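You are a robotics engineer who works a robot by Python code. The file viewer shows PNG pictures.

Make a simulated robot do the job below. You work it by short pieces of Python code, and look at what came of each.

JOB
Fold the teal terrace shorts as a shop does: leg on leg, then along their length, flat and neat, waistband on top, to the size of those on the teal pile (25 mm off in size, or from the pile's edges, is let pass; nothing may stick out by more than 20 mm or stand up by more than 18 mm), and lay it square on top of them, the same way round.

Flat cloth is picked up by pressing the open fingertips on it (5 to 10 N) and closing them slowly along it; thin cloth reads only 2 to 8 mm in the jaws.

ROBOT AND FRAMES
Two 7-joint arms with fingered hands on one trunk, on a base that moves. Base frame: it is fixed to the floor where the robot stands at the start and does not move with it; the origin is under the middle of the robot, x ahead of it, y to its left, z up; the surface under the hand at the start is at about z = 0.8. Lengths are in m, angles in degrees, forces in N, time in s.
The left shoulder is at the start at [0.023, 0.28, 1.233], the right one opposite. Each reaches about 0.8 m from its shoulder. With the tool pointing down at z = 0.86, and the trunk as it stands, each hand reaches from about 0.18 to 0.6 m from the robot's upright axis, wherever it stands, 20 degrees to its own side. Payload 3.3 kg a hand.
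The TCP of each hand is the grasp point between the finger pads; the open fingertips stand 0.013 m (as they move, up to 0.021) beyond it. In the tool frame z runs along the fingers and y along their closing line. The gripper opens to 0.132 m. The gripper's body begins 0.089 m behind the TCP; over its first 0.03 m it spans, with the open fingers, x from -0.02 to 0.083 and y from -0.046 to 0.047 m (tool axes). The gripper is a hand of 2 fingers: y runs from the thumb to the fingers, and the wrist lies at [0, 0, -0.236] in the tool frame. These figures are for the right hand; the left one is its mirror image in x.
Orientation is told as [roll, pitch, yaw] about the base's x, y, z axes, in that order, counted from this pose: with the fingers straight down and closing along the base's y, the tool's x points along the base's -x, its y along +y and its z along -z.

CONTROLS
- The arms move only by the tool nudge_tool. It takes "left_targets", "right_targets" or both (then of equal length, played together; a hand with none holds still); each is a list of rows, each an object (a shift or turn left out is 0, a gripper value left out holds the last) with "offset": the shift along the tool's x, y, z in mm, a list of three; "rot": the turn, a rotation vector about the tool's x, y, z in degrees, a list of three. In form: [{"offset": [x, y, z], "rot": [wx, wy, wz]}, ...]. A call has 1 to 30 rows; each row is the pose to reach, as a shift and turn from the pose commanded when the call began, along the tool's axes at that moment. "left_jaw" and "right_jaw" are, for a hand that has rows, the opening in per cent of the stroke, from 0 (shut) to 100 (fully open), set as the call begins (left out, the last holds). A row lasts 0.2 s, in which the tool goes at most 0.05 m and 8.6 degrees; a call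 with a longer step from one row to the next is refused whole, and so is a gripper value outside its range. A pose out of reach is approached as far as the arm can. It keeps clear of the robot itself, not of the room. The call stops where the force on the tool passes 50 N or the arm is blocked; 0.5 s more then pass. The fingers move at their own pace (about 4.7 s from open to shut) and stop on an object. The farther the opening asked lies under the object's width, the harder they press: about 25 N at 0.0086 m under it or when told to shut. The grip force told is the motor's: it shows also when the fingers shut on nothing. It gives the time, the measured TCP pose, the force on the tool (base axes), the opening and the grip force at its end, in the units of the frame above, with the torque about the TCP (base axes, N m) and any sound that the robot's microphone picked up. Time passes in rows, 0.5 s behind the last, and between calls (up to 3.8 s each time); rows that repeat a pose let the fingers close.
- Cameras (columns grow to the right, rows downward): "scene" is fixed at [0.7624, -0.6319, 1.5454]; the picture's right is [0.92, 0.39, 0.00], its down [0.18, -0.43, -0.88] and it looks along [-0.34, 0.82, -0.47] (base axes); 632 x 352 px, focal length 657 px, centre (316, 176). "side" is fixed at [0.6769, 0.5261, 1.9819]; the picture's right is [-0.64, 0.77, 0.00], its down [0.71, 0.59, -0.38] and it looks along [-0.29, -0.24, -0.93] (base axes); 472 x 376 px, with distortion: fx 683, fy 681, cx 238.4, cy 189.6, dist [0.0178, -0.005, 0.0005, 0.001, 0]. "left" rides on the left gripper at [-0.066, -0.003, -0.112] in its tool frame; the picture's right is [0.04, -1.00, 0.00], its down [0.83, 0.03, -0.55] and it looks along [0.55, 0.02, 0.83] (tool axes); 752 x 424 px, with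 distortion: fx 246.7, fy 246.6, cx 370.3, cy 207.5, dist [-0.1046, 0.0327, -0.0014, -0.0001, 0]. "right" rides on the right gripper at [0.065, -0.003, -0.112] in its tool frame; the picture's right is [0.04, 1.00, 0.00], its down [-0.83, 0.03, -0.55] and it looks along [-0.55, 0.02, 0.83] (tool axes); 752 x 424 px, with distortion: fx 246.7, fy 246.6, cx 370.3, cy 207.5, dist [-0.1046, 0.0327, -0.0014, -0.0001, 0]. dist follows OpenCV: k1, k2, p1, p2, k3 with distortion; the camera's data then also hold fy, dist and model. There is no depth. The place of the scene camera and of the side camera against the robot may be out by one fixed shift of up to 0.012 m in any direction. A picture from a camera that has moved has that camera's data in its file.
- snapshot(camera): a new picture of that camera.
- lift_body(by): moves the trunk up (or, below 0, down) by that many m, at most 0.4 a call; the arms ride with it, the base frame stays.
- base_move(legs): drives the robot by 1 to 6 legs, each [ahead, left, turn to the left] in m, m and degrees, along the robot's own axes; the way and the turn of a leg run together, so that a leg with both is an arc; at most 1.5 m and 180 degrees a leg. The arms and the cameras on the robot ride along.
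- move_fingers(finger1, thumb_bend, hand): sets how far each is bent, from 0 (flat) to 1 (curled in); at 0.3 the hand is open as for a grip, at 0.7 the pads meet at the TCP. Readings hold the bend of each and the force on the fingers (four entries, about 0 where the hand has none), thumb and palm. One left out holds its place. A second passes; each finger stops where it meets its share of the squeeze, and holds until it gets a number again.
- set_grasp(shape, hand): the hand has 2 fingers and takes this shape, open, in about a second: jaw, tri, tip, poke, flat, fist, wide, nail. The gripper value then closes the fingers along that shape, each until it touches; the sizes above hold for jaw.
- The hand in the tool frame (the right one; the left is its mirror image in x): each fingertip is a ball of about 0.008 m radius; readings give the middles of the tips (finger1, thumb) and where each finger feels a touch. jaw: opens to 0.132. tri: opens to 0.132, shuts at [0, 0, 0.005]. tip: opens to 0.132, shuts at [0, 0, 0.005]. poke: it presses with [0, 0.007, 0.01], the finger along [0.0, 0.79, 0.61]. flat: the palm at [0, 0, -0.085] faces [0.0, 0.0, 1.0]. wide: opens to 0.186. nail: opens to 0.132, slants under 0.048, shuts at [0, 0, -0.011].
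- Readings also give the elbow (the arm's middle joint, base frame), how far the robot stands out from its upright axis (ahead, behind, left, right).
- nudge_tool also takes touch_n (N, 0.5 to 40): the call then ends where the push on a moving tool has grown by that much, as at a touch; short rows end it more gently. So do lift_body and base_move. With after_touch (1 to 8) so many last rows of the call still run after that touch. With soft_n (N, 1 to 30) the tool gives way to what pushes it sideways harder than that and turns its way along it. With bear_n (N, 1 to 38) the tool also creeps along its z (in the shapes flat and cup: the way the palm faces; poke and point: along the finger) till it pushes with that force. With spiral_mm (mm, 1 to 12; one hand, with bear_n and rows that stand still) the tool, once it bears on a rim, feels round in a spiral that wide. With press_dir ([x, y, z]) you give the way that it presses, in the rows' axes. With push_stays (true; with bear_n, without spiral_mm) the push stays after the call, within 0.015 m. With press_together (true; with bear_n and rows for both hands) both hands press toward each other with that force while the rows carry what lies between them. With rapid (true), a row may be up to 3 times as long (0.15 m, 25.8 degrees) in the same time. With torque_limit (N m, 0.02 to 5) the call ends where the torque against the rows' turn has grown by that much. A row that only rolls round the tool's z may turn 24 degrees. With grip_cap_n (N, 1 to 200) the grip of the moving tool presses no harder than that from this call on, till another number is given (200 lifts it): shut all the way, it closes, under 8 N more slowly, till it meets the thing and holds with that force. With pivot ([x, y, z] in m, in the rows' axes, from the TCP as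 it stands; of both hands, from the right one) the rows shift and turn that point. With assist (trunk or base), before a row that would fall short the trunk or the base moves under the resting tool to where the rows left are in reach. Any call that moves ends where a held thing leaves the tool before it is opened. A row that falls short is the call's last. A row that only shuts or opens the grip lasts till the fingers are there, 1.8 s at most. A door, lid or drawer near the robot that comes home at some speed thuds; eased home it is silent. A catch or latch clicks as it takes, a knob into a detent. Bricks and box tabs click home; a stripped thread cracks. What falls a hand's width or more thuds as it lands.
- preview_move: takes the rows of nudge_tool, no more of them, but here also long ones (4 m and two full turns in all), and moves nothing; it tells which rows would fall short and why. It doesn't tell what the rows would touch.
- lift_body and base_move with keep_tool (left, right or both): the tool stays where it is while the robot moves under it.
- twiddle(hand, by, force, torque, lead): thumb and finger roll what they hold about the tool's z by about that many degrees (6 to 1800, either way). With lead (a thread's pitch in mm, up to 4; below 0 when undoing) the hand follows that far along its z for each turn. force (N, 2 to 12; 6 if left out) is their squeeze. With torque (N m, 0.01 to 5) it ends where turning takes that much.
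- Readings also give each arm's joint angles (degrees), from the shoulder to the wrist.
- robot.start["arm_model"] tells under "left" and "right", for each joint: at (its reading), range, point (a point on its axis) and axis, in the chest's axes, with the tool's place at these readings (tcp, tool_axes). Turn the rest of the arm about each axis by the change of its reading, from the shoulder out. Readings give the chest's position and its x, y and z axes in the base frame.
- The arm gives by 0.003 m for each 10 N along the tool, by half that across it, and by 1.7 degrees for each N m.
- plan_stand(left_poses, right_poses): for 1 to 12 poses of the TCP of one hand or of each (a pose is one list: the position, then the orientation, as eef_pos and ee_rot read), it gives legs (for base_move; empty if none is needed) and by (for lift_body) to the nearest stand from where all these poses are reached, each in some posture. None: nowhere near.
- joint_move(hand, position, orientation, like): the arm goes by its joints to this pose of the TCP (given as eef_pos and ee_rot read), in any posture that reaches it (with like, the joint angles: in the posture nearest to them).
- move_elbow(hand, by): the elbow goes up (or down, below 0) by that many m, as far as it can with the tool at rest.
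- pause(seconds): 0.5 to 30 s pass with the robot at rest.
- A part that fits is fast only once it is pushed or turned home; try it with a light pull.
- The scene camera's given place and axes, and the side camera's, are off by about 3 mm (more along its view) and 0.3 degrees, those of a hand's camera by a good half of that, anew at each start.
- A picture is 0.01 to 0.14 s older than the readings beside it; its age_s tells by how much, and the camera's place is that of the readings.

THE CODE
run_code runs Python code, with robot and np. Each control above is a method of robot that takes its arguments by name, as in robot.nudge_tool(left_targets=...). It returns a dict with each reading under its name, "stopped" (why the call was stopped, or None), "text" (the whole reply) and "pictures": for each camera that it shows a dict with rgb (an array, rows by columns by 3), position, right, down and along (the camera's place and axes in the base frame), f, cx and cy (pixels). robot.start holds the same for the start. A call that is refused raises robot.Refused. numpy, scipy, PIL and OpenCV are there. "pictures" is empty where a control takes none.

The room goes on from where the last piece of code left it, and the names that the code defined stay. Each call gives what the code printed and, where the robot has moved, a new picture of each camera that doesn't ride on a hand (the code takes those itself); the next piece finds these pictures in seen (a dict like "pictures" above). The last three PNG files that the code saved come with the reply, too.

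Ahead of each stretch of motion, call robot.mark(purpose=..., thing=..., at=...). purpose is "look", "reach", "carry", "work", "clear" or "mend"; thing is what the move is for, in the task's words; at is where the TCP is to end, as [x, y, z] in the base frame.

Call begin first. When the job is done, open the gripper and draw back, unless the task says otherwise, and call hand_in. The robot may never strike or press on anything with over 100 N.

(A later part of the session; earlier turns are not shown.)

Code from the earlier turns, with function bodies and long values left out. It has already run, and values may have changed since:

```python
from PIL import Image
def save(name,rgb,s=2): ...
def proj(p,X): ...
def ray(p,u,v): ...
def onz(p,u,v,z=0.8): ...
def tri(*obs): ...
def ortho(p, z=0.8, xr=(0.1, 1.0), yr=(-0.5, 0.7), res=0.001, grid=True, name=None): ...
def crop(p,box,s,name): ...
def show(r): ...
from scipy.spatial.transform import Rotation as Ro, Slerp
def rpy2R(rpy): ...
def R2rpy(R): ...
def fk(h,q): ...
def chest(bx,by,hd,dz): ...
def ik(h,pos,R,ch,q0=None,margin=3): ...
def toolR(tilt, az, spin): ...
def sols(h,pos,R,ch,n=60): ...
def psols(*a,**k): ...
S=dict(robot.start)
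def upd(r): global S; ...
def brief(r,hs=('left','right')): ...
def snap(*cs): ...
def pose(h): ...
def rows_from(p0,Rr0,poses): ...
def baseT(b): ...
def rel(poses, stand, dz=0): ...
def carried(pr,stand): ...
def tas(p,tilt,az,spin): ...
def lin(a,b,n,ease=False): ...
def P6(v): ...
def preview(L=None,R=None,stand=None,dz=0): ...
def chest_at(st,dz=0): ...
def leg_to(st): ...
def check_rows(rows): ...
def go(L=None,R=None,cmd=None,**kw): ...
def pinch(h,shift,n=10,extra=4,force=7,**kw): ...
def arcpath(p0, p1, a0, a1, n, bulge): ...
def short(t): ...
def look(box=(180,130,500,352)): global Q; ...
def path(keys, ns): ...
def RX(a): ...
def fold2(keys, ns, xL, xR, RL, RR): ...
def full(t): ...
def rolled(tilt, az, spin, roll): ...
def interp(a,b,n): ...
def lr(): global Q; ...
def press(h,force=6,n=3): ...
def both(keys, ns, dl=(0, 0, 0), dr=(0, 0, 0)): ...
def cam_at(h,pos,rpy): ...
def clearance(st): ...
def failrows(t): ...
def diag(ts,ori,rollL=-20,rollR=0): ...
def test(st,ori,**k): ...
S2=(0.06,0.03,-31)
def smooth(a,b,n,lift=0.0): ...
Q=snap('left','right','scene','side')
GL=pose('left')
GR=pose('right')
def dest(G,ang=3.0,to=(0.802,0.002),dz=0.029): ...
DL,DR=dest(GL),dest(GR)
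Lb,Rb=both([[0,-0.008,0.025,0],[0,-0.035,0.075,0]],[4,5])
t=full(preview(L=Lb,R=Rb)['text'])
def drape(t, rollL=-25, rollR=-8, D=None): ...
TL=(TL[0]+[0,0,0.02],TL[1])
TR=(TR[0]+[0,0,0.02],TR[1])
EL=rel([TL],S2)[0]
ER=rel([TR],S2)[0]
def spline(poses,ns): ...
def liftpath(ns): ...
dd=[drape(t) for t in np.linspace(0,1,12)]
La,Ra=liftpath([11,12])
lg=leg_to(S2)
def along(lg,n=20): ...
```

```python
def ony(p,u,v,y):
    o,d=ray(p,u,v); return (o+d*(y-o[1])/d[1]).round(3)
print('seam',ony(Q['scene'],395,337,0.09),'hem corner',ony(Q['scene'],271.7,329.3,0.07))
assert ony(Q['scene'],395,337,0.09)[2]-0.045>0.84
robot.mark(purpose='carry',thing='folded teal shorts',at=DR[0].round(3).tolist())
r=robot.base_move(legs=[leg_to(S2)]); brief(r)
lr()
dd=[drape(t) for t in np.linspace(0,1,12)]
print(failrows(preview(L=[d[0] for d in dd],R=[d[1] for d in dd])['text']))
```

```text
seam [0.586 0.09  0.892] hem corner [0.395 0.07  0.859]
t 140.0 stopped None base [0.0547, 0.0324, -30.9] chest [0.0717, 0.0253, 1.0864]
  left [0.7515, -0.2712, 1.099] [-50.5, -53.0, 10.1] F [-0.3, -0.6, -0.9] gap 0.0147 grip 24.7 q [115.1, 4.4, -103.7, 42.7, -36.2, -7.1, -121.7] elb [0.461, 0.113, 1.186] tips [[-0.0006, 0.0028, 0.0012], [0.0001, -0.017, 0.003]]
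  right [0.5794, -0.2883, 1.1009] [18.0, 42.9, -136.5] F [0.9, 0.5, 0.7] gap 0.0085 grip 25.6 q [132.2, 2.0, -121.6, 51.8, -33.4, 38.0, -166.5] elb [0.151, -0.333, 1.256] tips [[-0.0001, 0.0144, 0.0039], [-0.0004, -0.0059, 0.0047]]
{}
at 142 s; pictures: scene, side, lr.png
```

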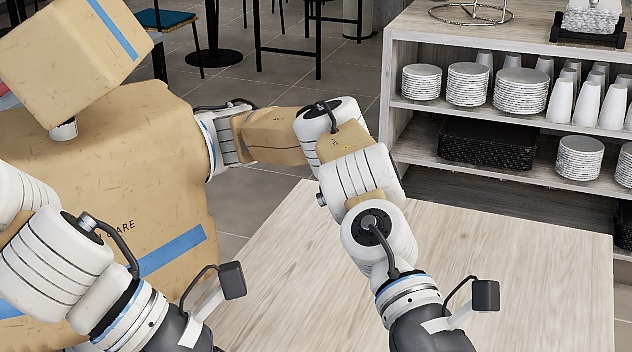

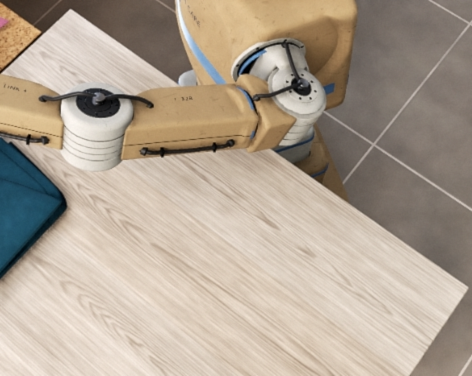

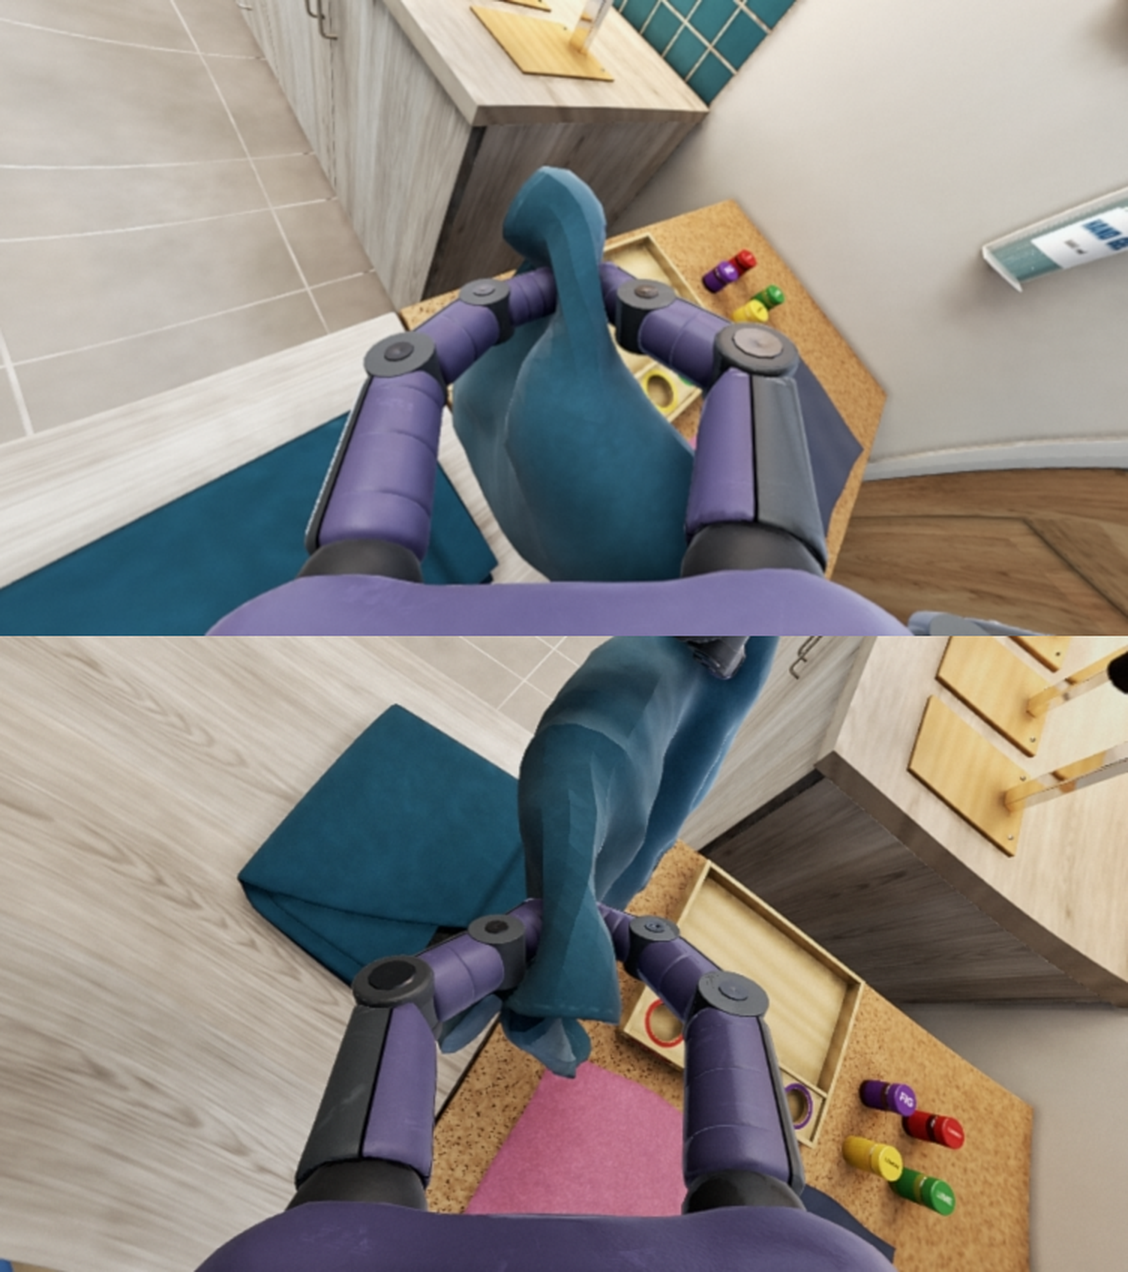

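```python
dd=[drape(t) for t in np.linspace(0.0,0.62,19)]
La=[d[0] for d in dd]; Ra=[d[1] for d in dd]
La=interp(pose('left'),La[1],3)+La[2:]; Ra=interp(pose('right'),Ra[1],3)+Ra[2:]
t=full(preview(L=La,R=Ra)['text']); print(t); assert 'every' in t
robot.mark(purpose='carry',thing='folded teal shorts',at=DR[0].round(3).tolist())
r=go(La,Ra)
lr(); crop(Q['side'],(0,80,160,330),5,'b.png')
```

```text
every row is in reach
t 148.9 stopped None base [0.0546, 0.0325, -30.9] chest [0.0717, 0.0268, 1.0865]
  left [0.7472, -0.1291, 0.9353] [-32.8, -53.0, -4.1] F [-0.1, -0.5, -0.6] gap 0.0147 grip 24.9 q [108.3, 33.6, -111.3, 86.4, -30.3, -25.4, -123.9] elb [0.515, 0.249, 1.14] tips [[-0.0006, 0.0028, 0.0012], [0.0001, -0.017, 0.003]]
  right [0.5745, -0.1464, 0.9367] [14.6, 45.0, -139.1] F [0.7, 0.2, 1.4] gap 0.0085 grip 25.0 q [118.6, -3.5, -116.0, 76.8, -28.8, 2.2, -153.6] elb [0.191, -0.323, 1.196] tips [[-0.0001, 0.0144, 0.0039], [-0.0004, -0.0059, 0.0047]]
at 149 s; pictures: scene, side, lr.png, b.png
```

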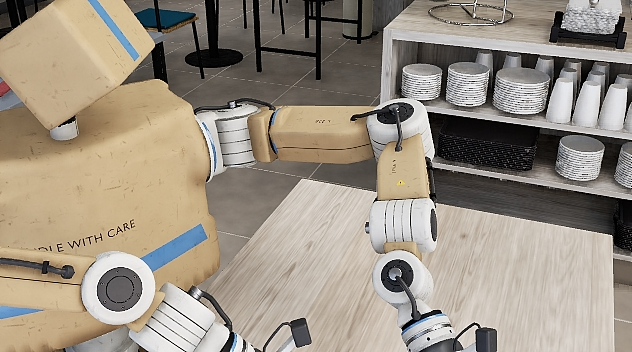

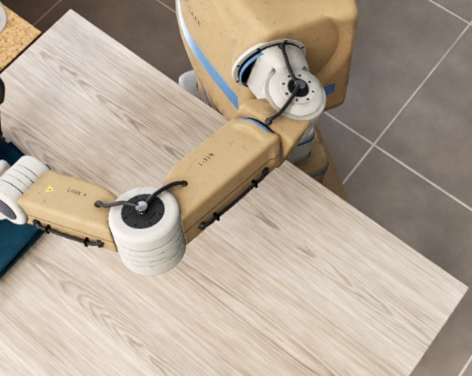

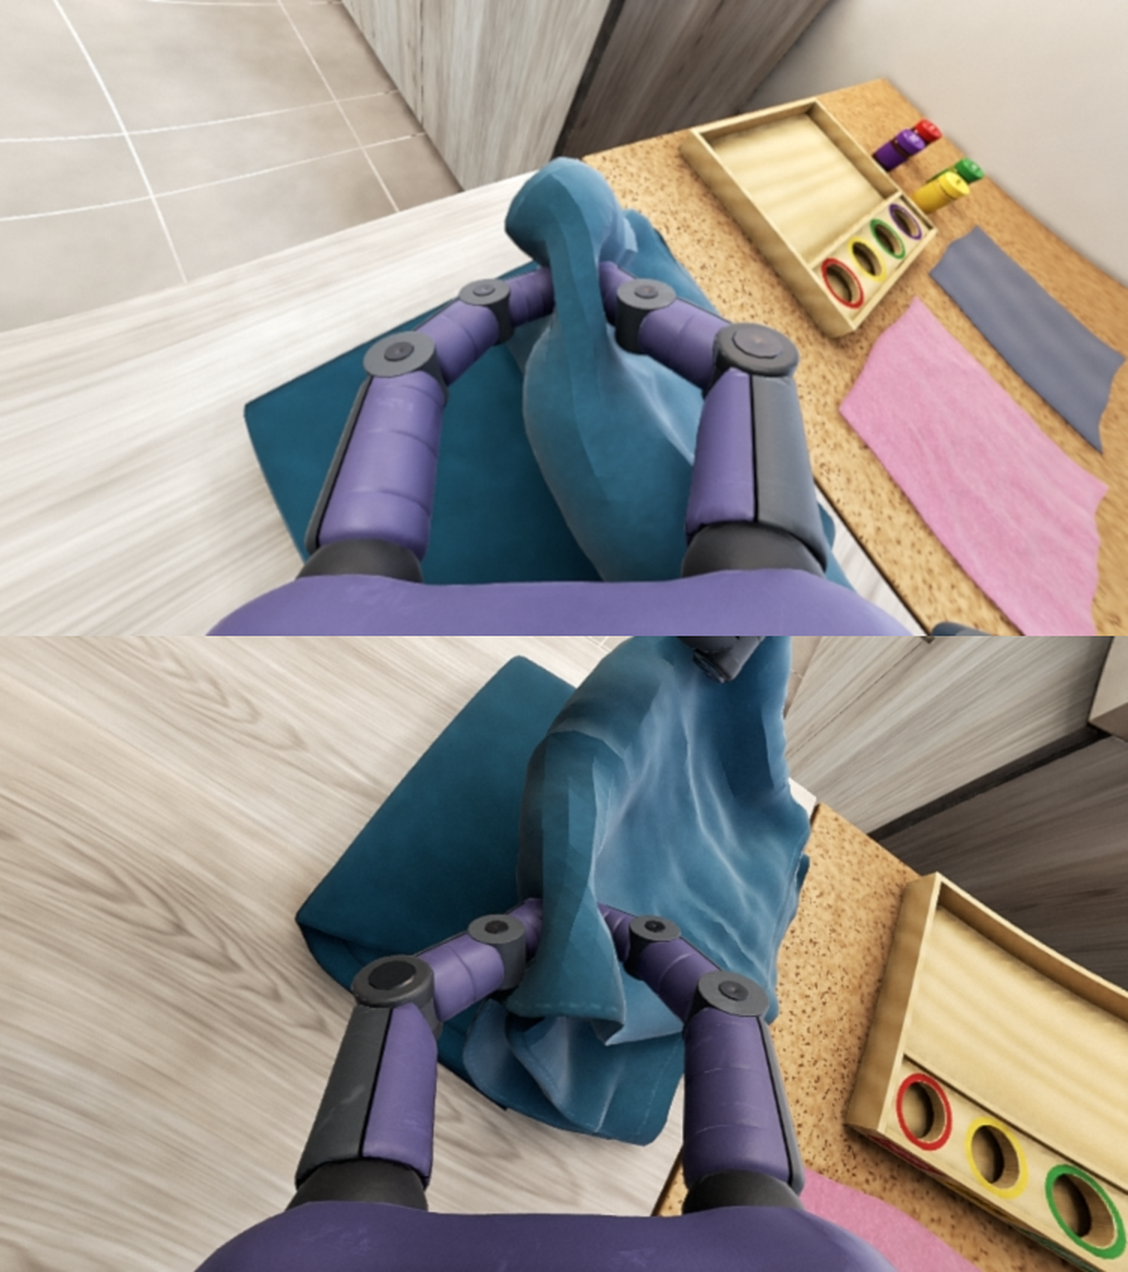

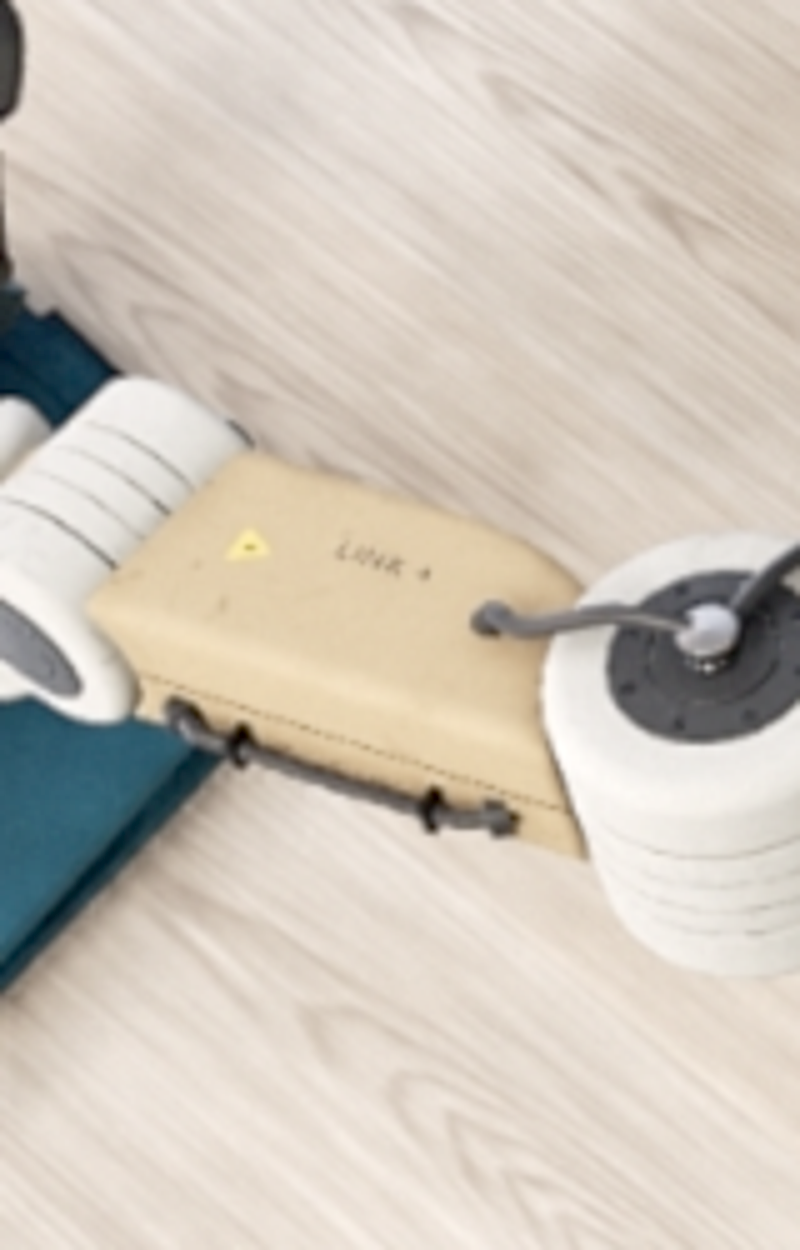

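```python
import inspect
for t in (0.62,0.7,0.8,0.9,1.0):
    d=drape(t); print(t,np.round(d[0][0],4),np.round(d[1][0],4))
print(pose('left')[0],pose('right')[0])
lr()
```

```text
0.62 [ 0.7478 -0.1293  0.9347] [ 0.5748 -0.146   0.9359]
0.7 [ 0.7468 -0.1101  0.9159] [ 0.5738 -0.1268  0.9171]
0.8 [ 0.7455 -0.0861  0.8924] [ 0.5726 -0.1028  0.8936]
0.9 [ 0.7443 -0.0621  0.8689] [ 0.5713 -0.0788  0.8701]
1.0 [ 0.743  -0.0381  0.8454] [ 0.5701 -0.0548  0.8466]
[ 0.7472 -0.1291  0.9353] [ 0.5745 -0.1464  0.9367]
at 149 s; pictures: lr.png
```

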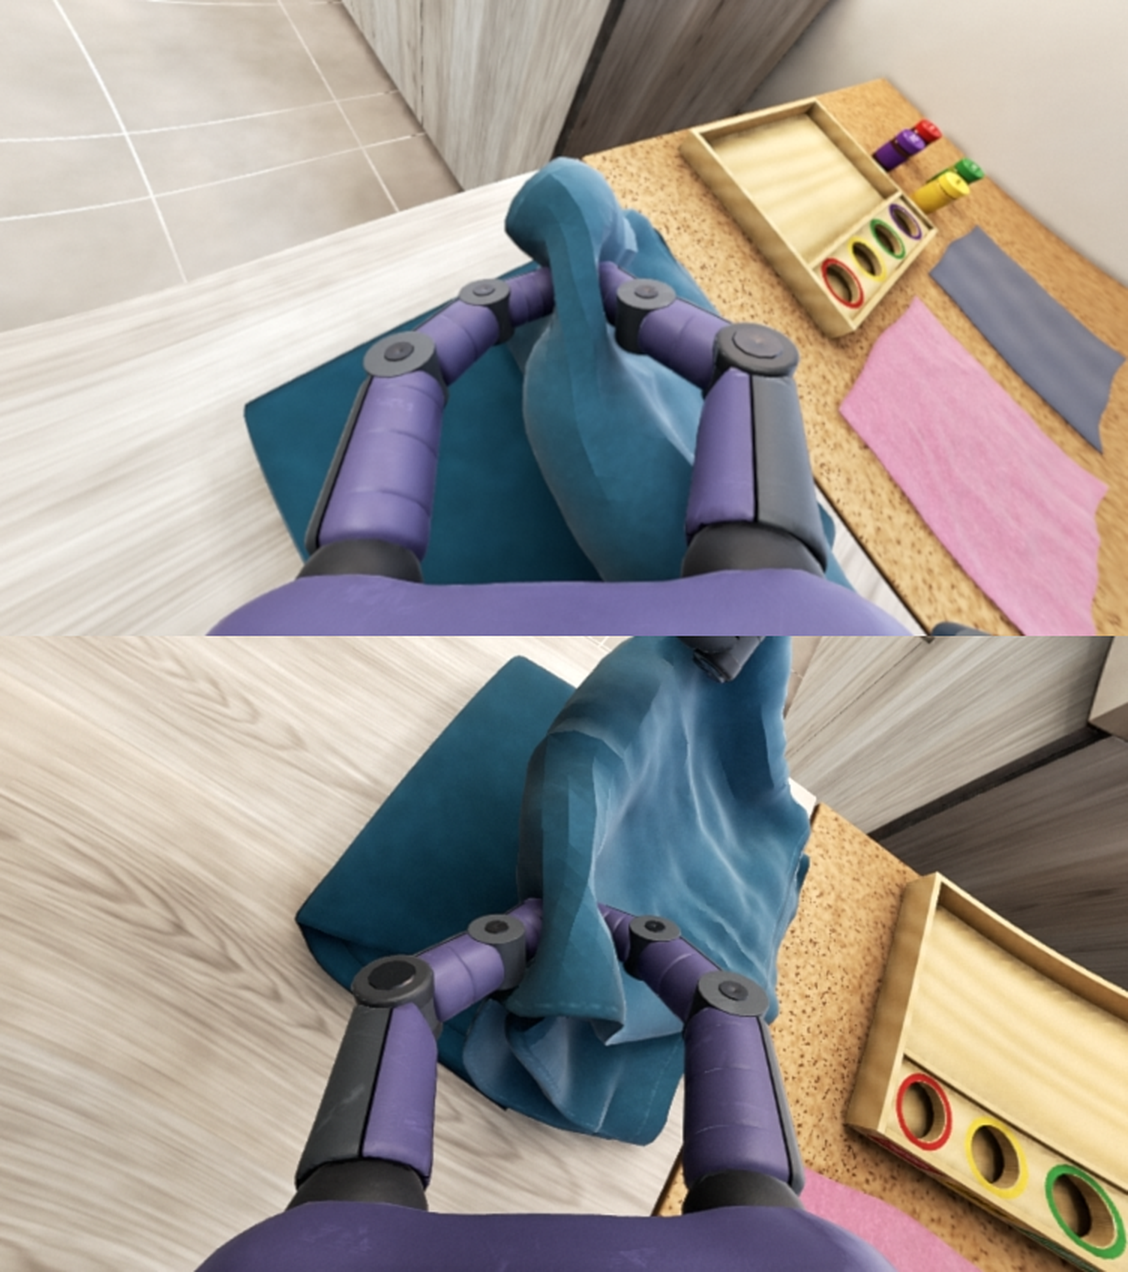

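```python
lr()
crop(Q['right'],(180,0,620,380),3,'a.png')
ortho(Q['right'],z=0.835,xr=(0.45,0.9),yr=(-0.36,0.08),res=0.0005,name='b.png')
Image.fromarray(np.vstack([np.asarray(Image.fromarray(Q['scene']['rgb']).resize((1264,704))),np.asarray(Image.fromarray(Q['side']['rgb']).resize((1264,1007)))])).save('c.png')
print(S['clock'],pose('left')[0],pose('right')[0])
```

```text
148.9 [ 0.7472 -0.1291  0.9353] [ 0.5745 -0.1464  0.9367]
at 149 s; pictures: a.png, b.png, c.png
```

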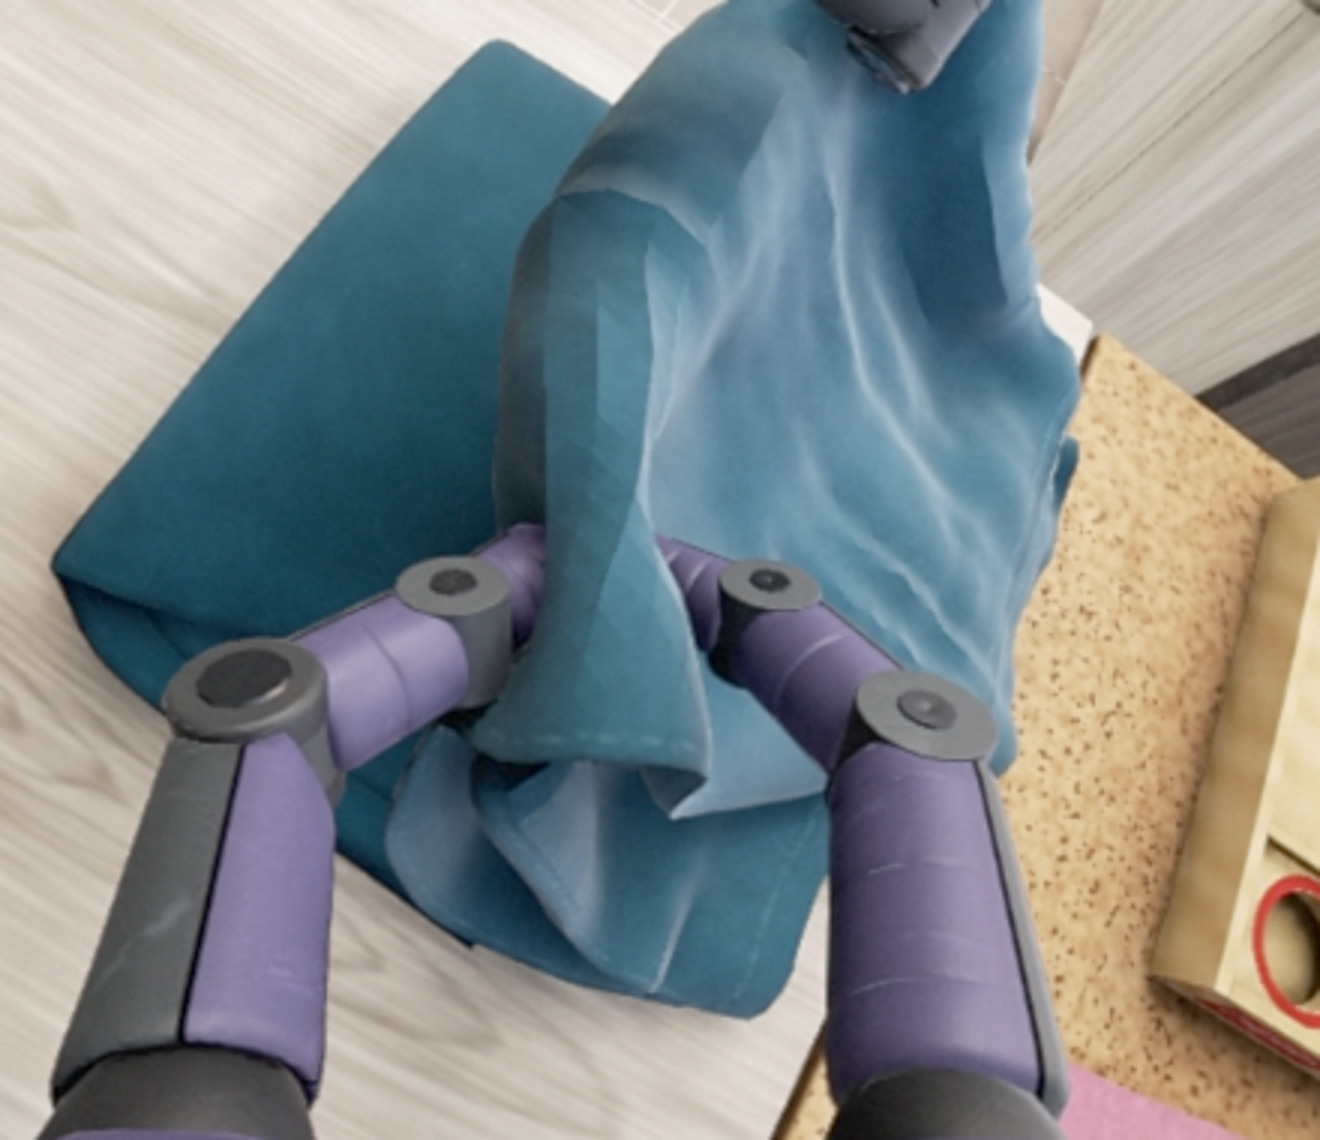

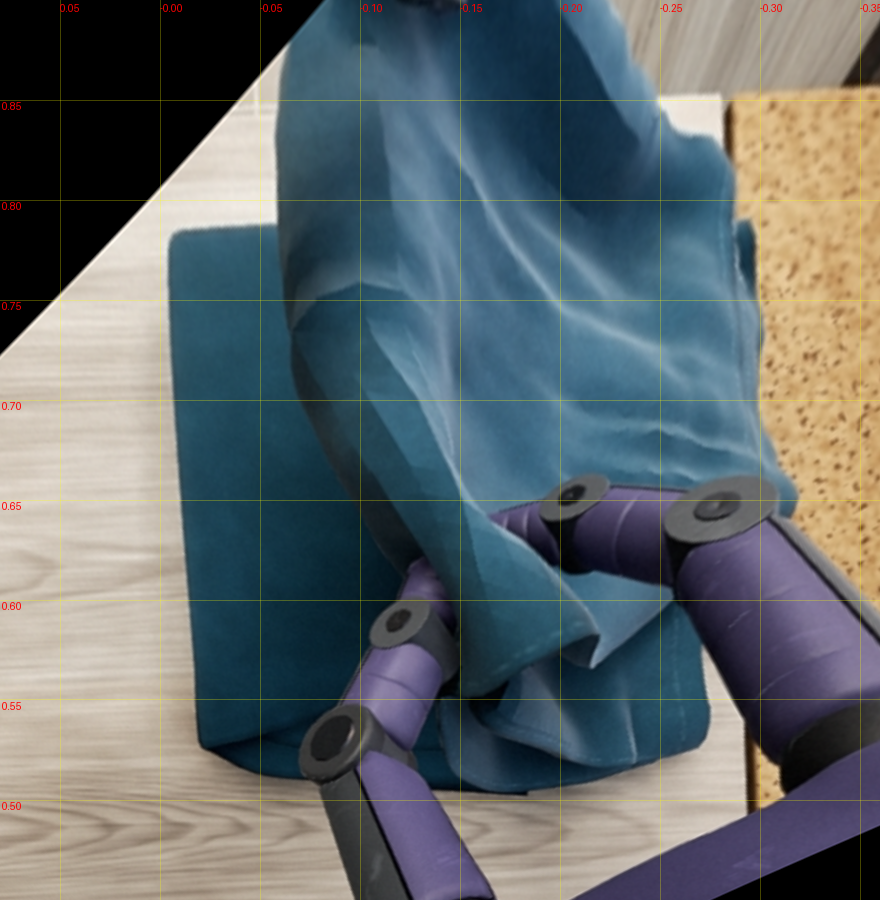

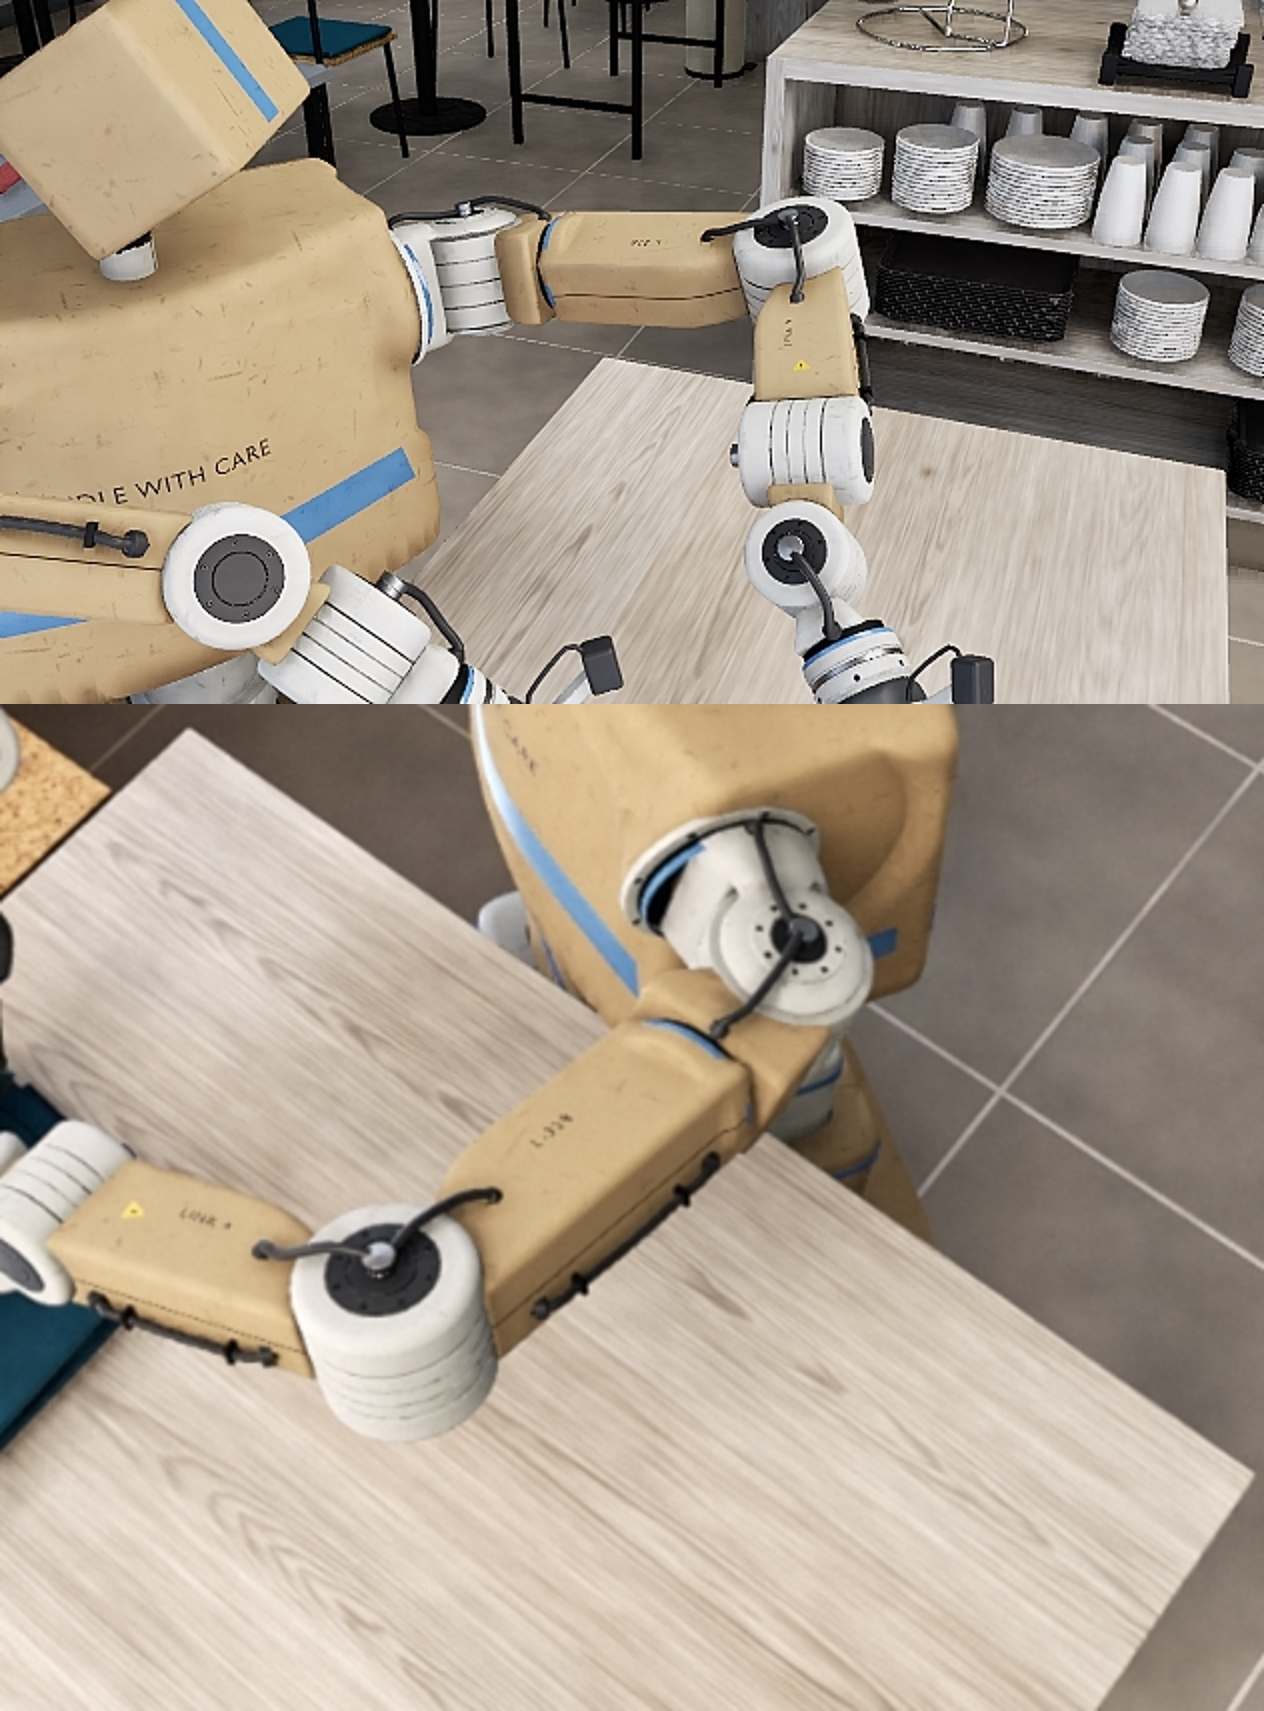

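```python
robot.mark(purpose='carry',thing='teal terrace shorts',at=[float(v) for v in DL[0]])
dd=[drape(t) for t in np.linspace(0.62,0.92,9)[1:]]
r=go([d[0] for d in dd],[d[1] for d in dd])
lr()
crop(Q['right'],(180,0,620,380),3,'a.png')
ortho(Q['right'],z=0.84,xr=(0.45,0.9),yr=(-0.36,0.08),res=0.0005,name='b.png')
```

```text
t 150.9 stopped None base [0.0546, 0.0325, -30.9] chest [0.0718, 0.0273, 1.0865]
  left [0.7443, -0.0573, 0.864] [-14.5, -51.1, -18.7] F [0.1, -1.4, 0.0] gap 0.0147 grip 25.3 q [106.5, 40.0, -116.9, 93.1, -31.9, -28.5, -129.9] elb [0.516, 0.281, 1.126] tips [[-0.0006, 0.0028, 0.0012], [0.0001, -0.017, 0.003]]
  right [0.5711, -0.0733, 0.8655] [10.2, 47.4, -142.5] F [0.5, -0.5, 2.0] gap 0.0085 grip 24.8 q [108.9, -12.2, -117.0, 74.6, -25.4, -8.0, -150.6] elb [0.218, -0.288, 1.146] tips [[-0.0001, 0.0144, 0.0039], [-0.0004, -0.0059, 0.0047]]
at 152 s; pictures: scene, side, lr.png, a.png, b.png
```

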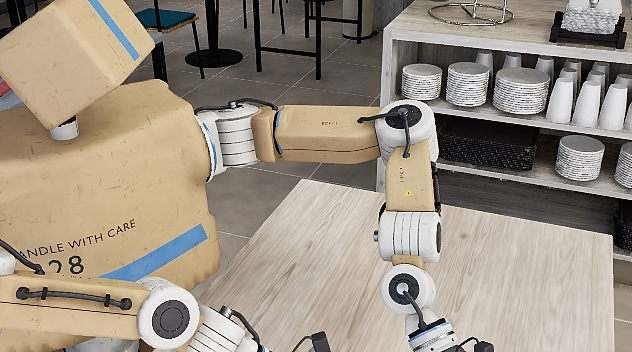

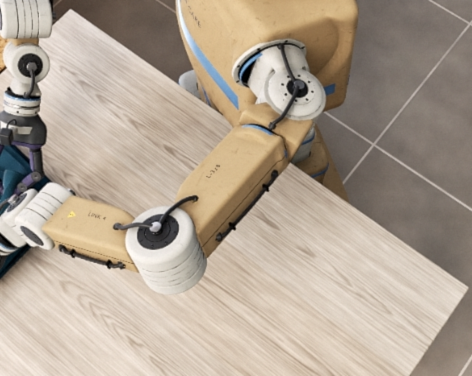

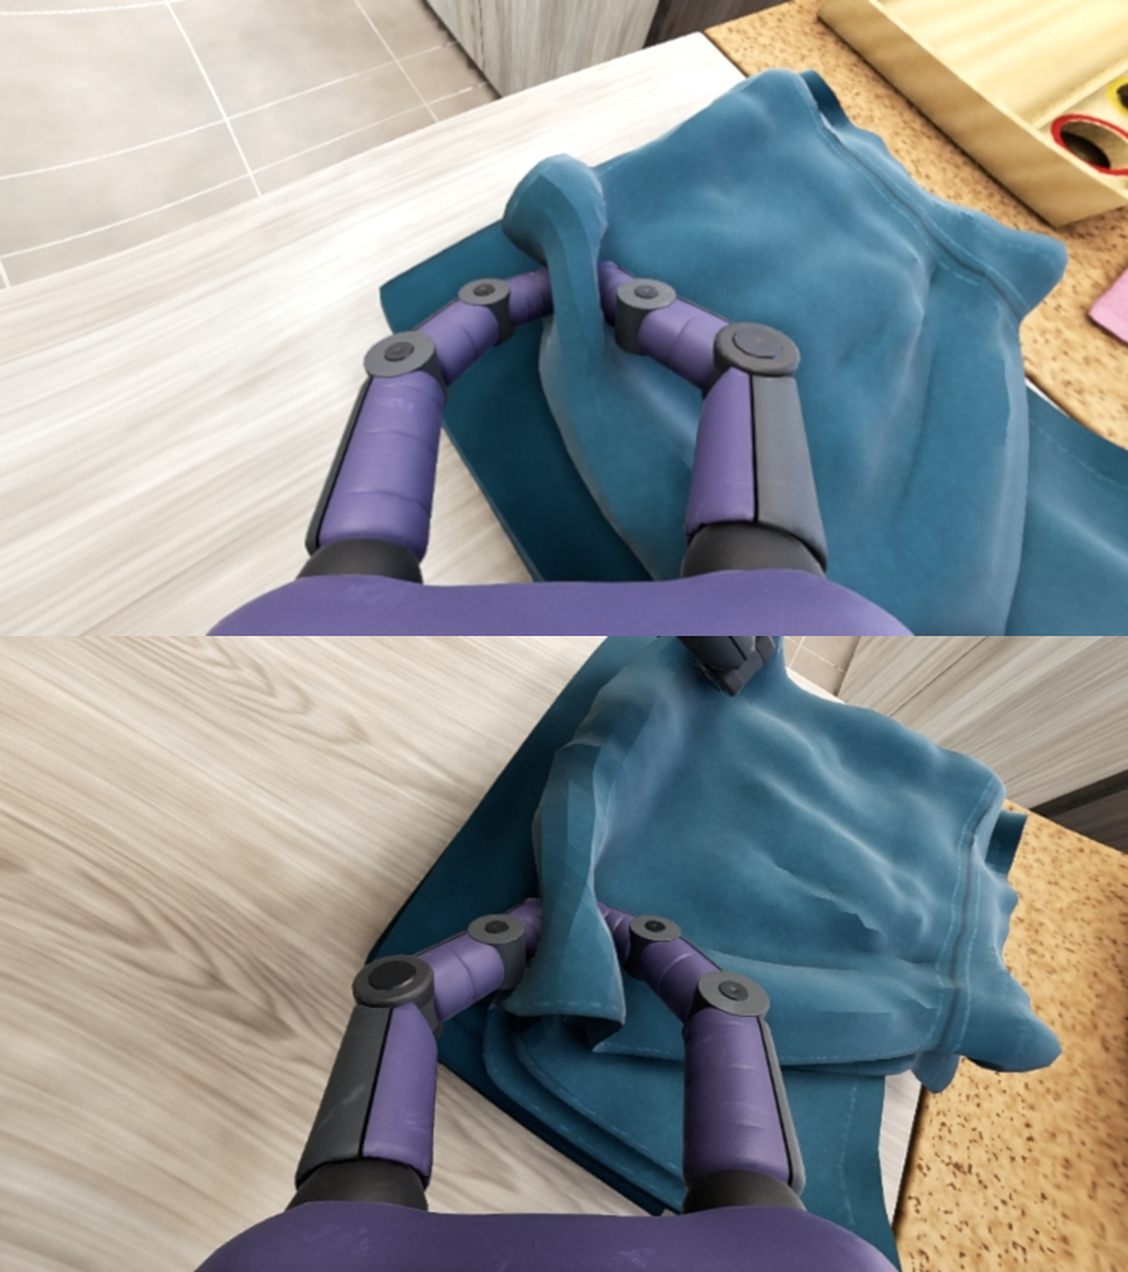

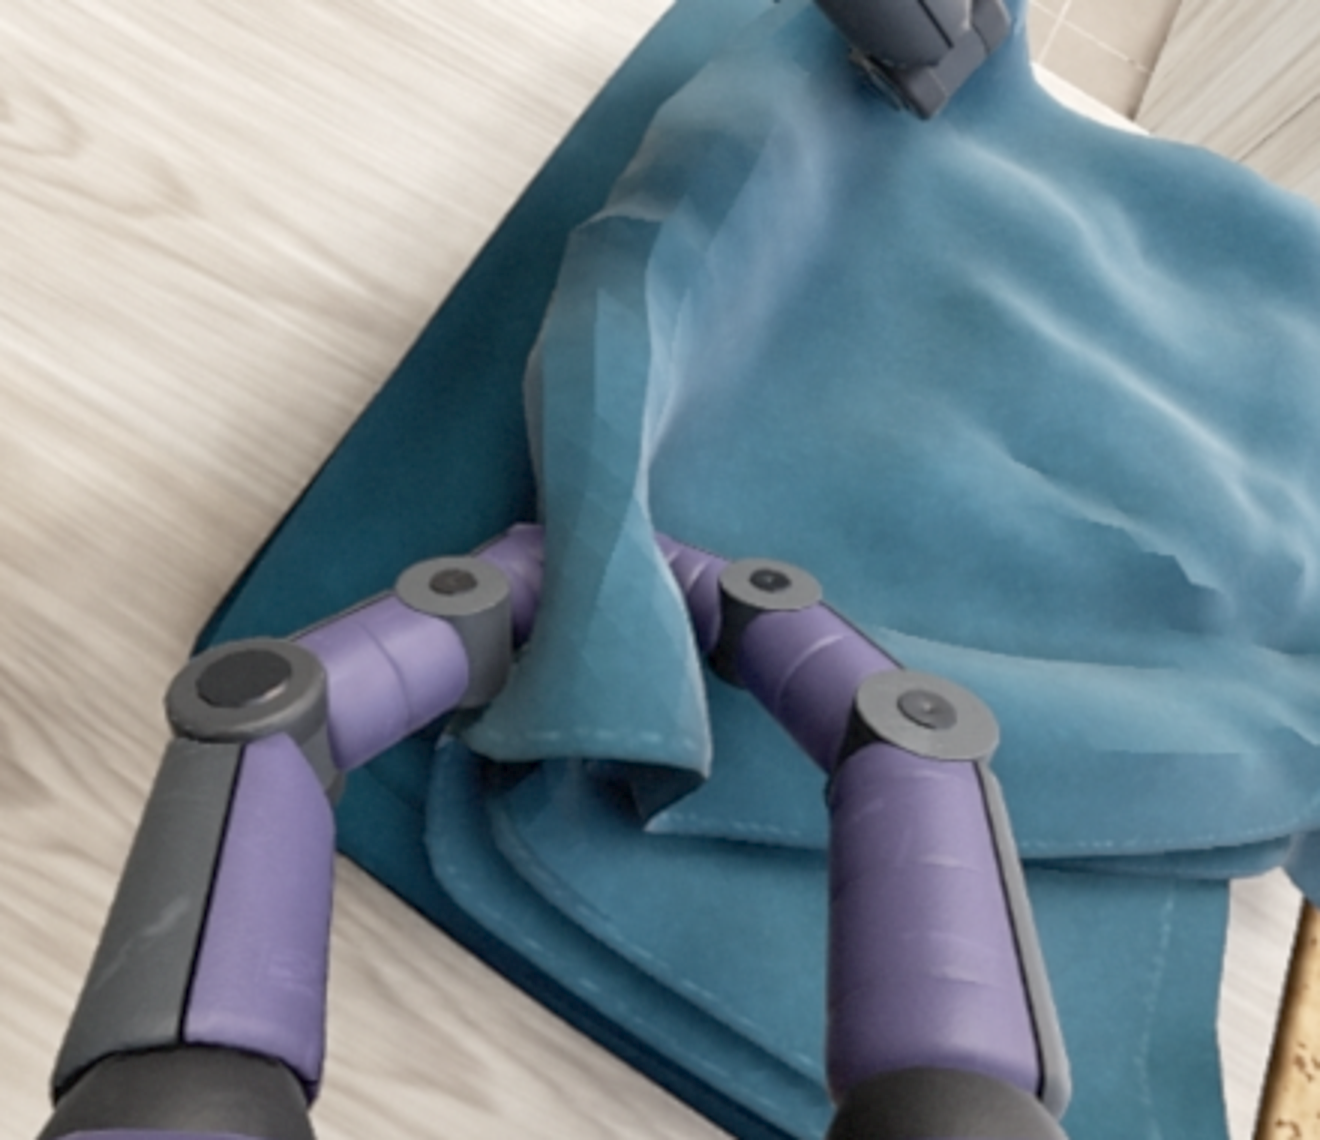

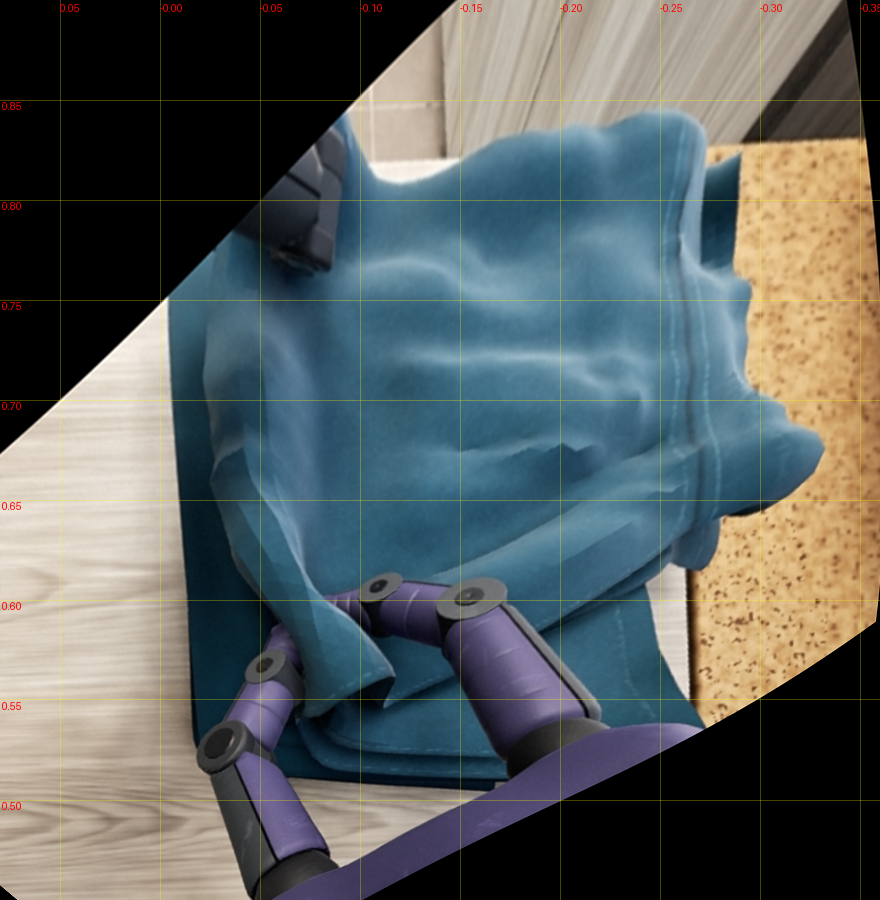

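```python
dd=[drape(t) for t in np.linspace(0.92,1.0,4)[1:]]
r=go([d[0] for d in dd],[d[1] for d in dd])
lr()
ortho(Q['left'],z=0.84,xr=(0.45,0.9),yr=(-0.36,0.08),res=0.0005,name='a.png')
ortho(Q['right'],z=0.84,xr=(0.45,0.9),yr=(-0.36,0.08),res=0.0005,name='b.png')
```

```text
t 154.3 stopped None base [0.0546, 0.0325, -30.9] chest [0.0712, 0.027, 1.0866]
  left [0.7428, -0.0388, 0.8467] [-10.0, -50.0, -22.0] F [0.9, -2.7, 2.0] gap 0.015 grip 24.8 q [105.9, 41.2, -118.3, 94.2, -32.6, -29.4, -131.2] elb [0.516, 0.287, 1.122] tips [[-0.0006, 0.0028, 0.0012], [0.0001, -0.017, 0.003]]
  right [0.57, -0.056, 0.8475] [9.1, 47.9, -143.4] F [0.0, -1.5, 3.9] gap 0.0085 grip 24.6 q [106.0, -14.8, -117.7, 72.7, -24.3, -9.7, -150.4] elb [0.223, -0.277, 1.131] tips [[-0.0001, 0.0144, 0.0039], [-0.0004, -0.0059, 0.0047]]
at 155 s; pictures: scene, side, lr.png, a.png, b.png
```

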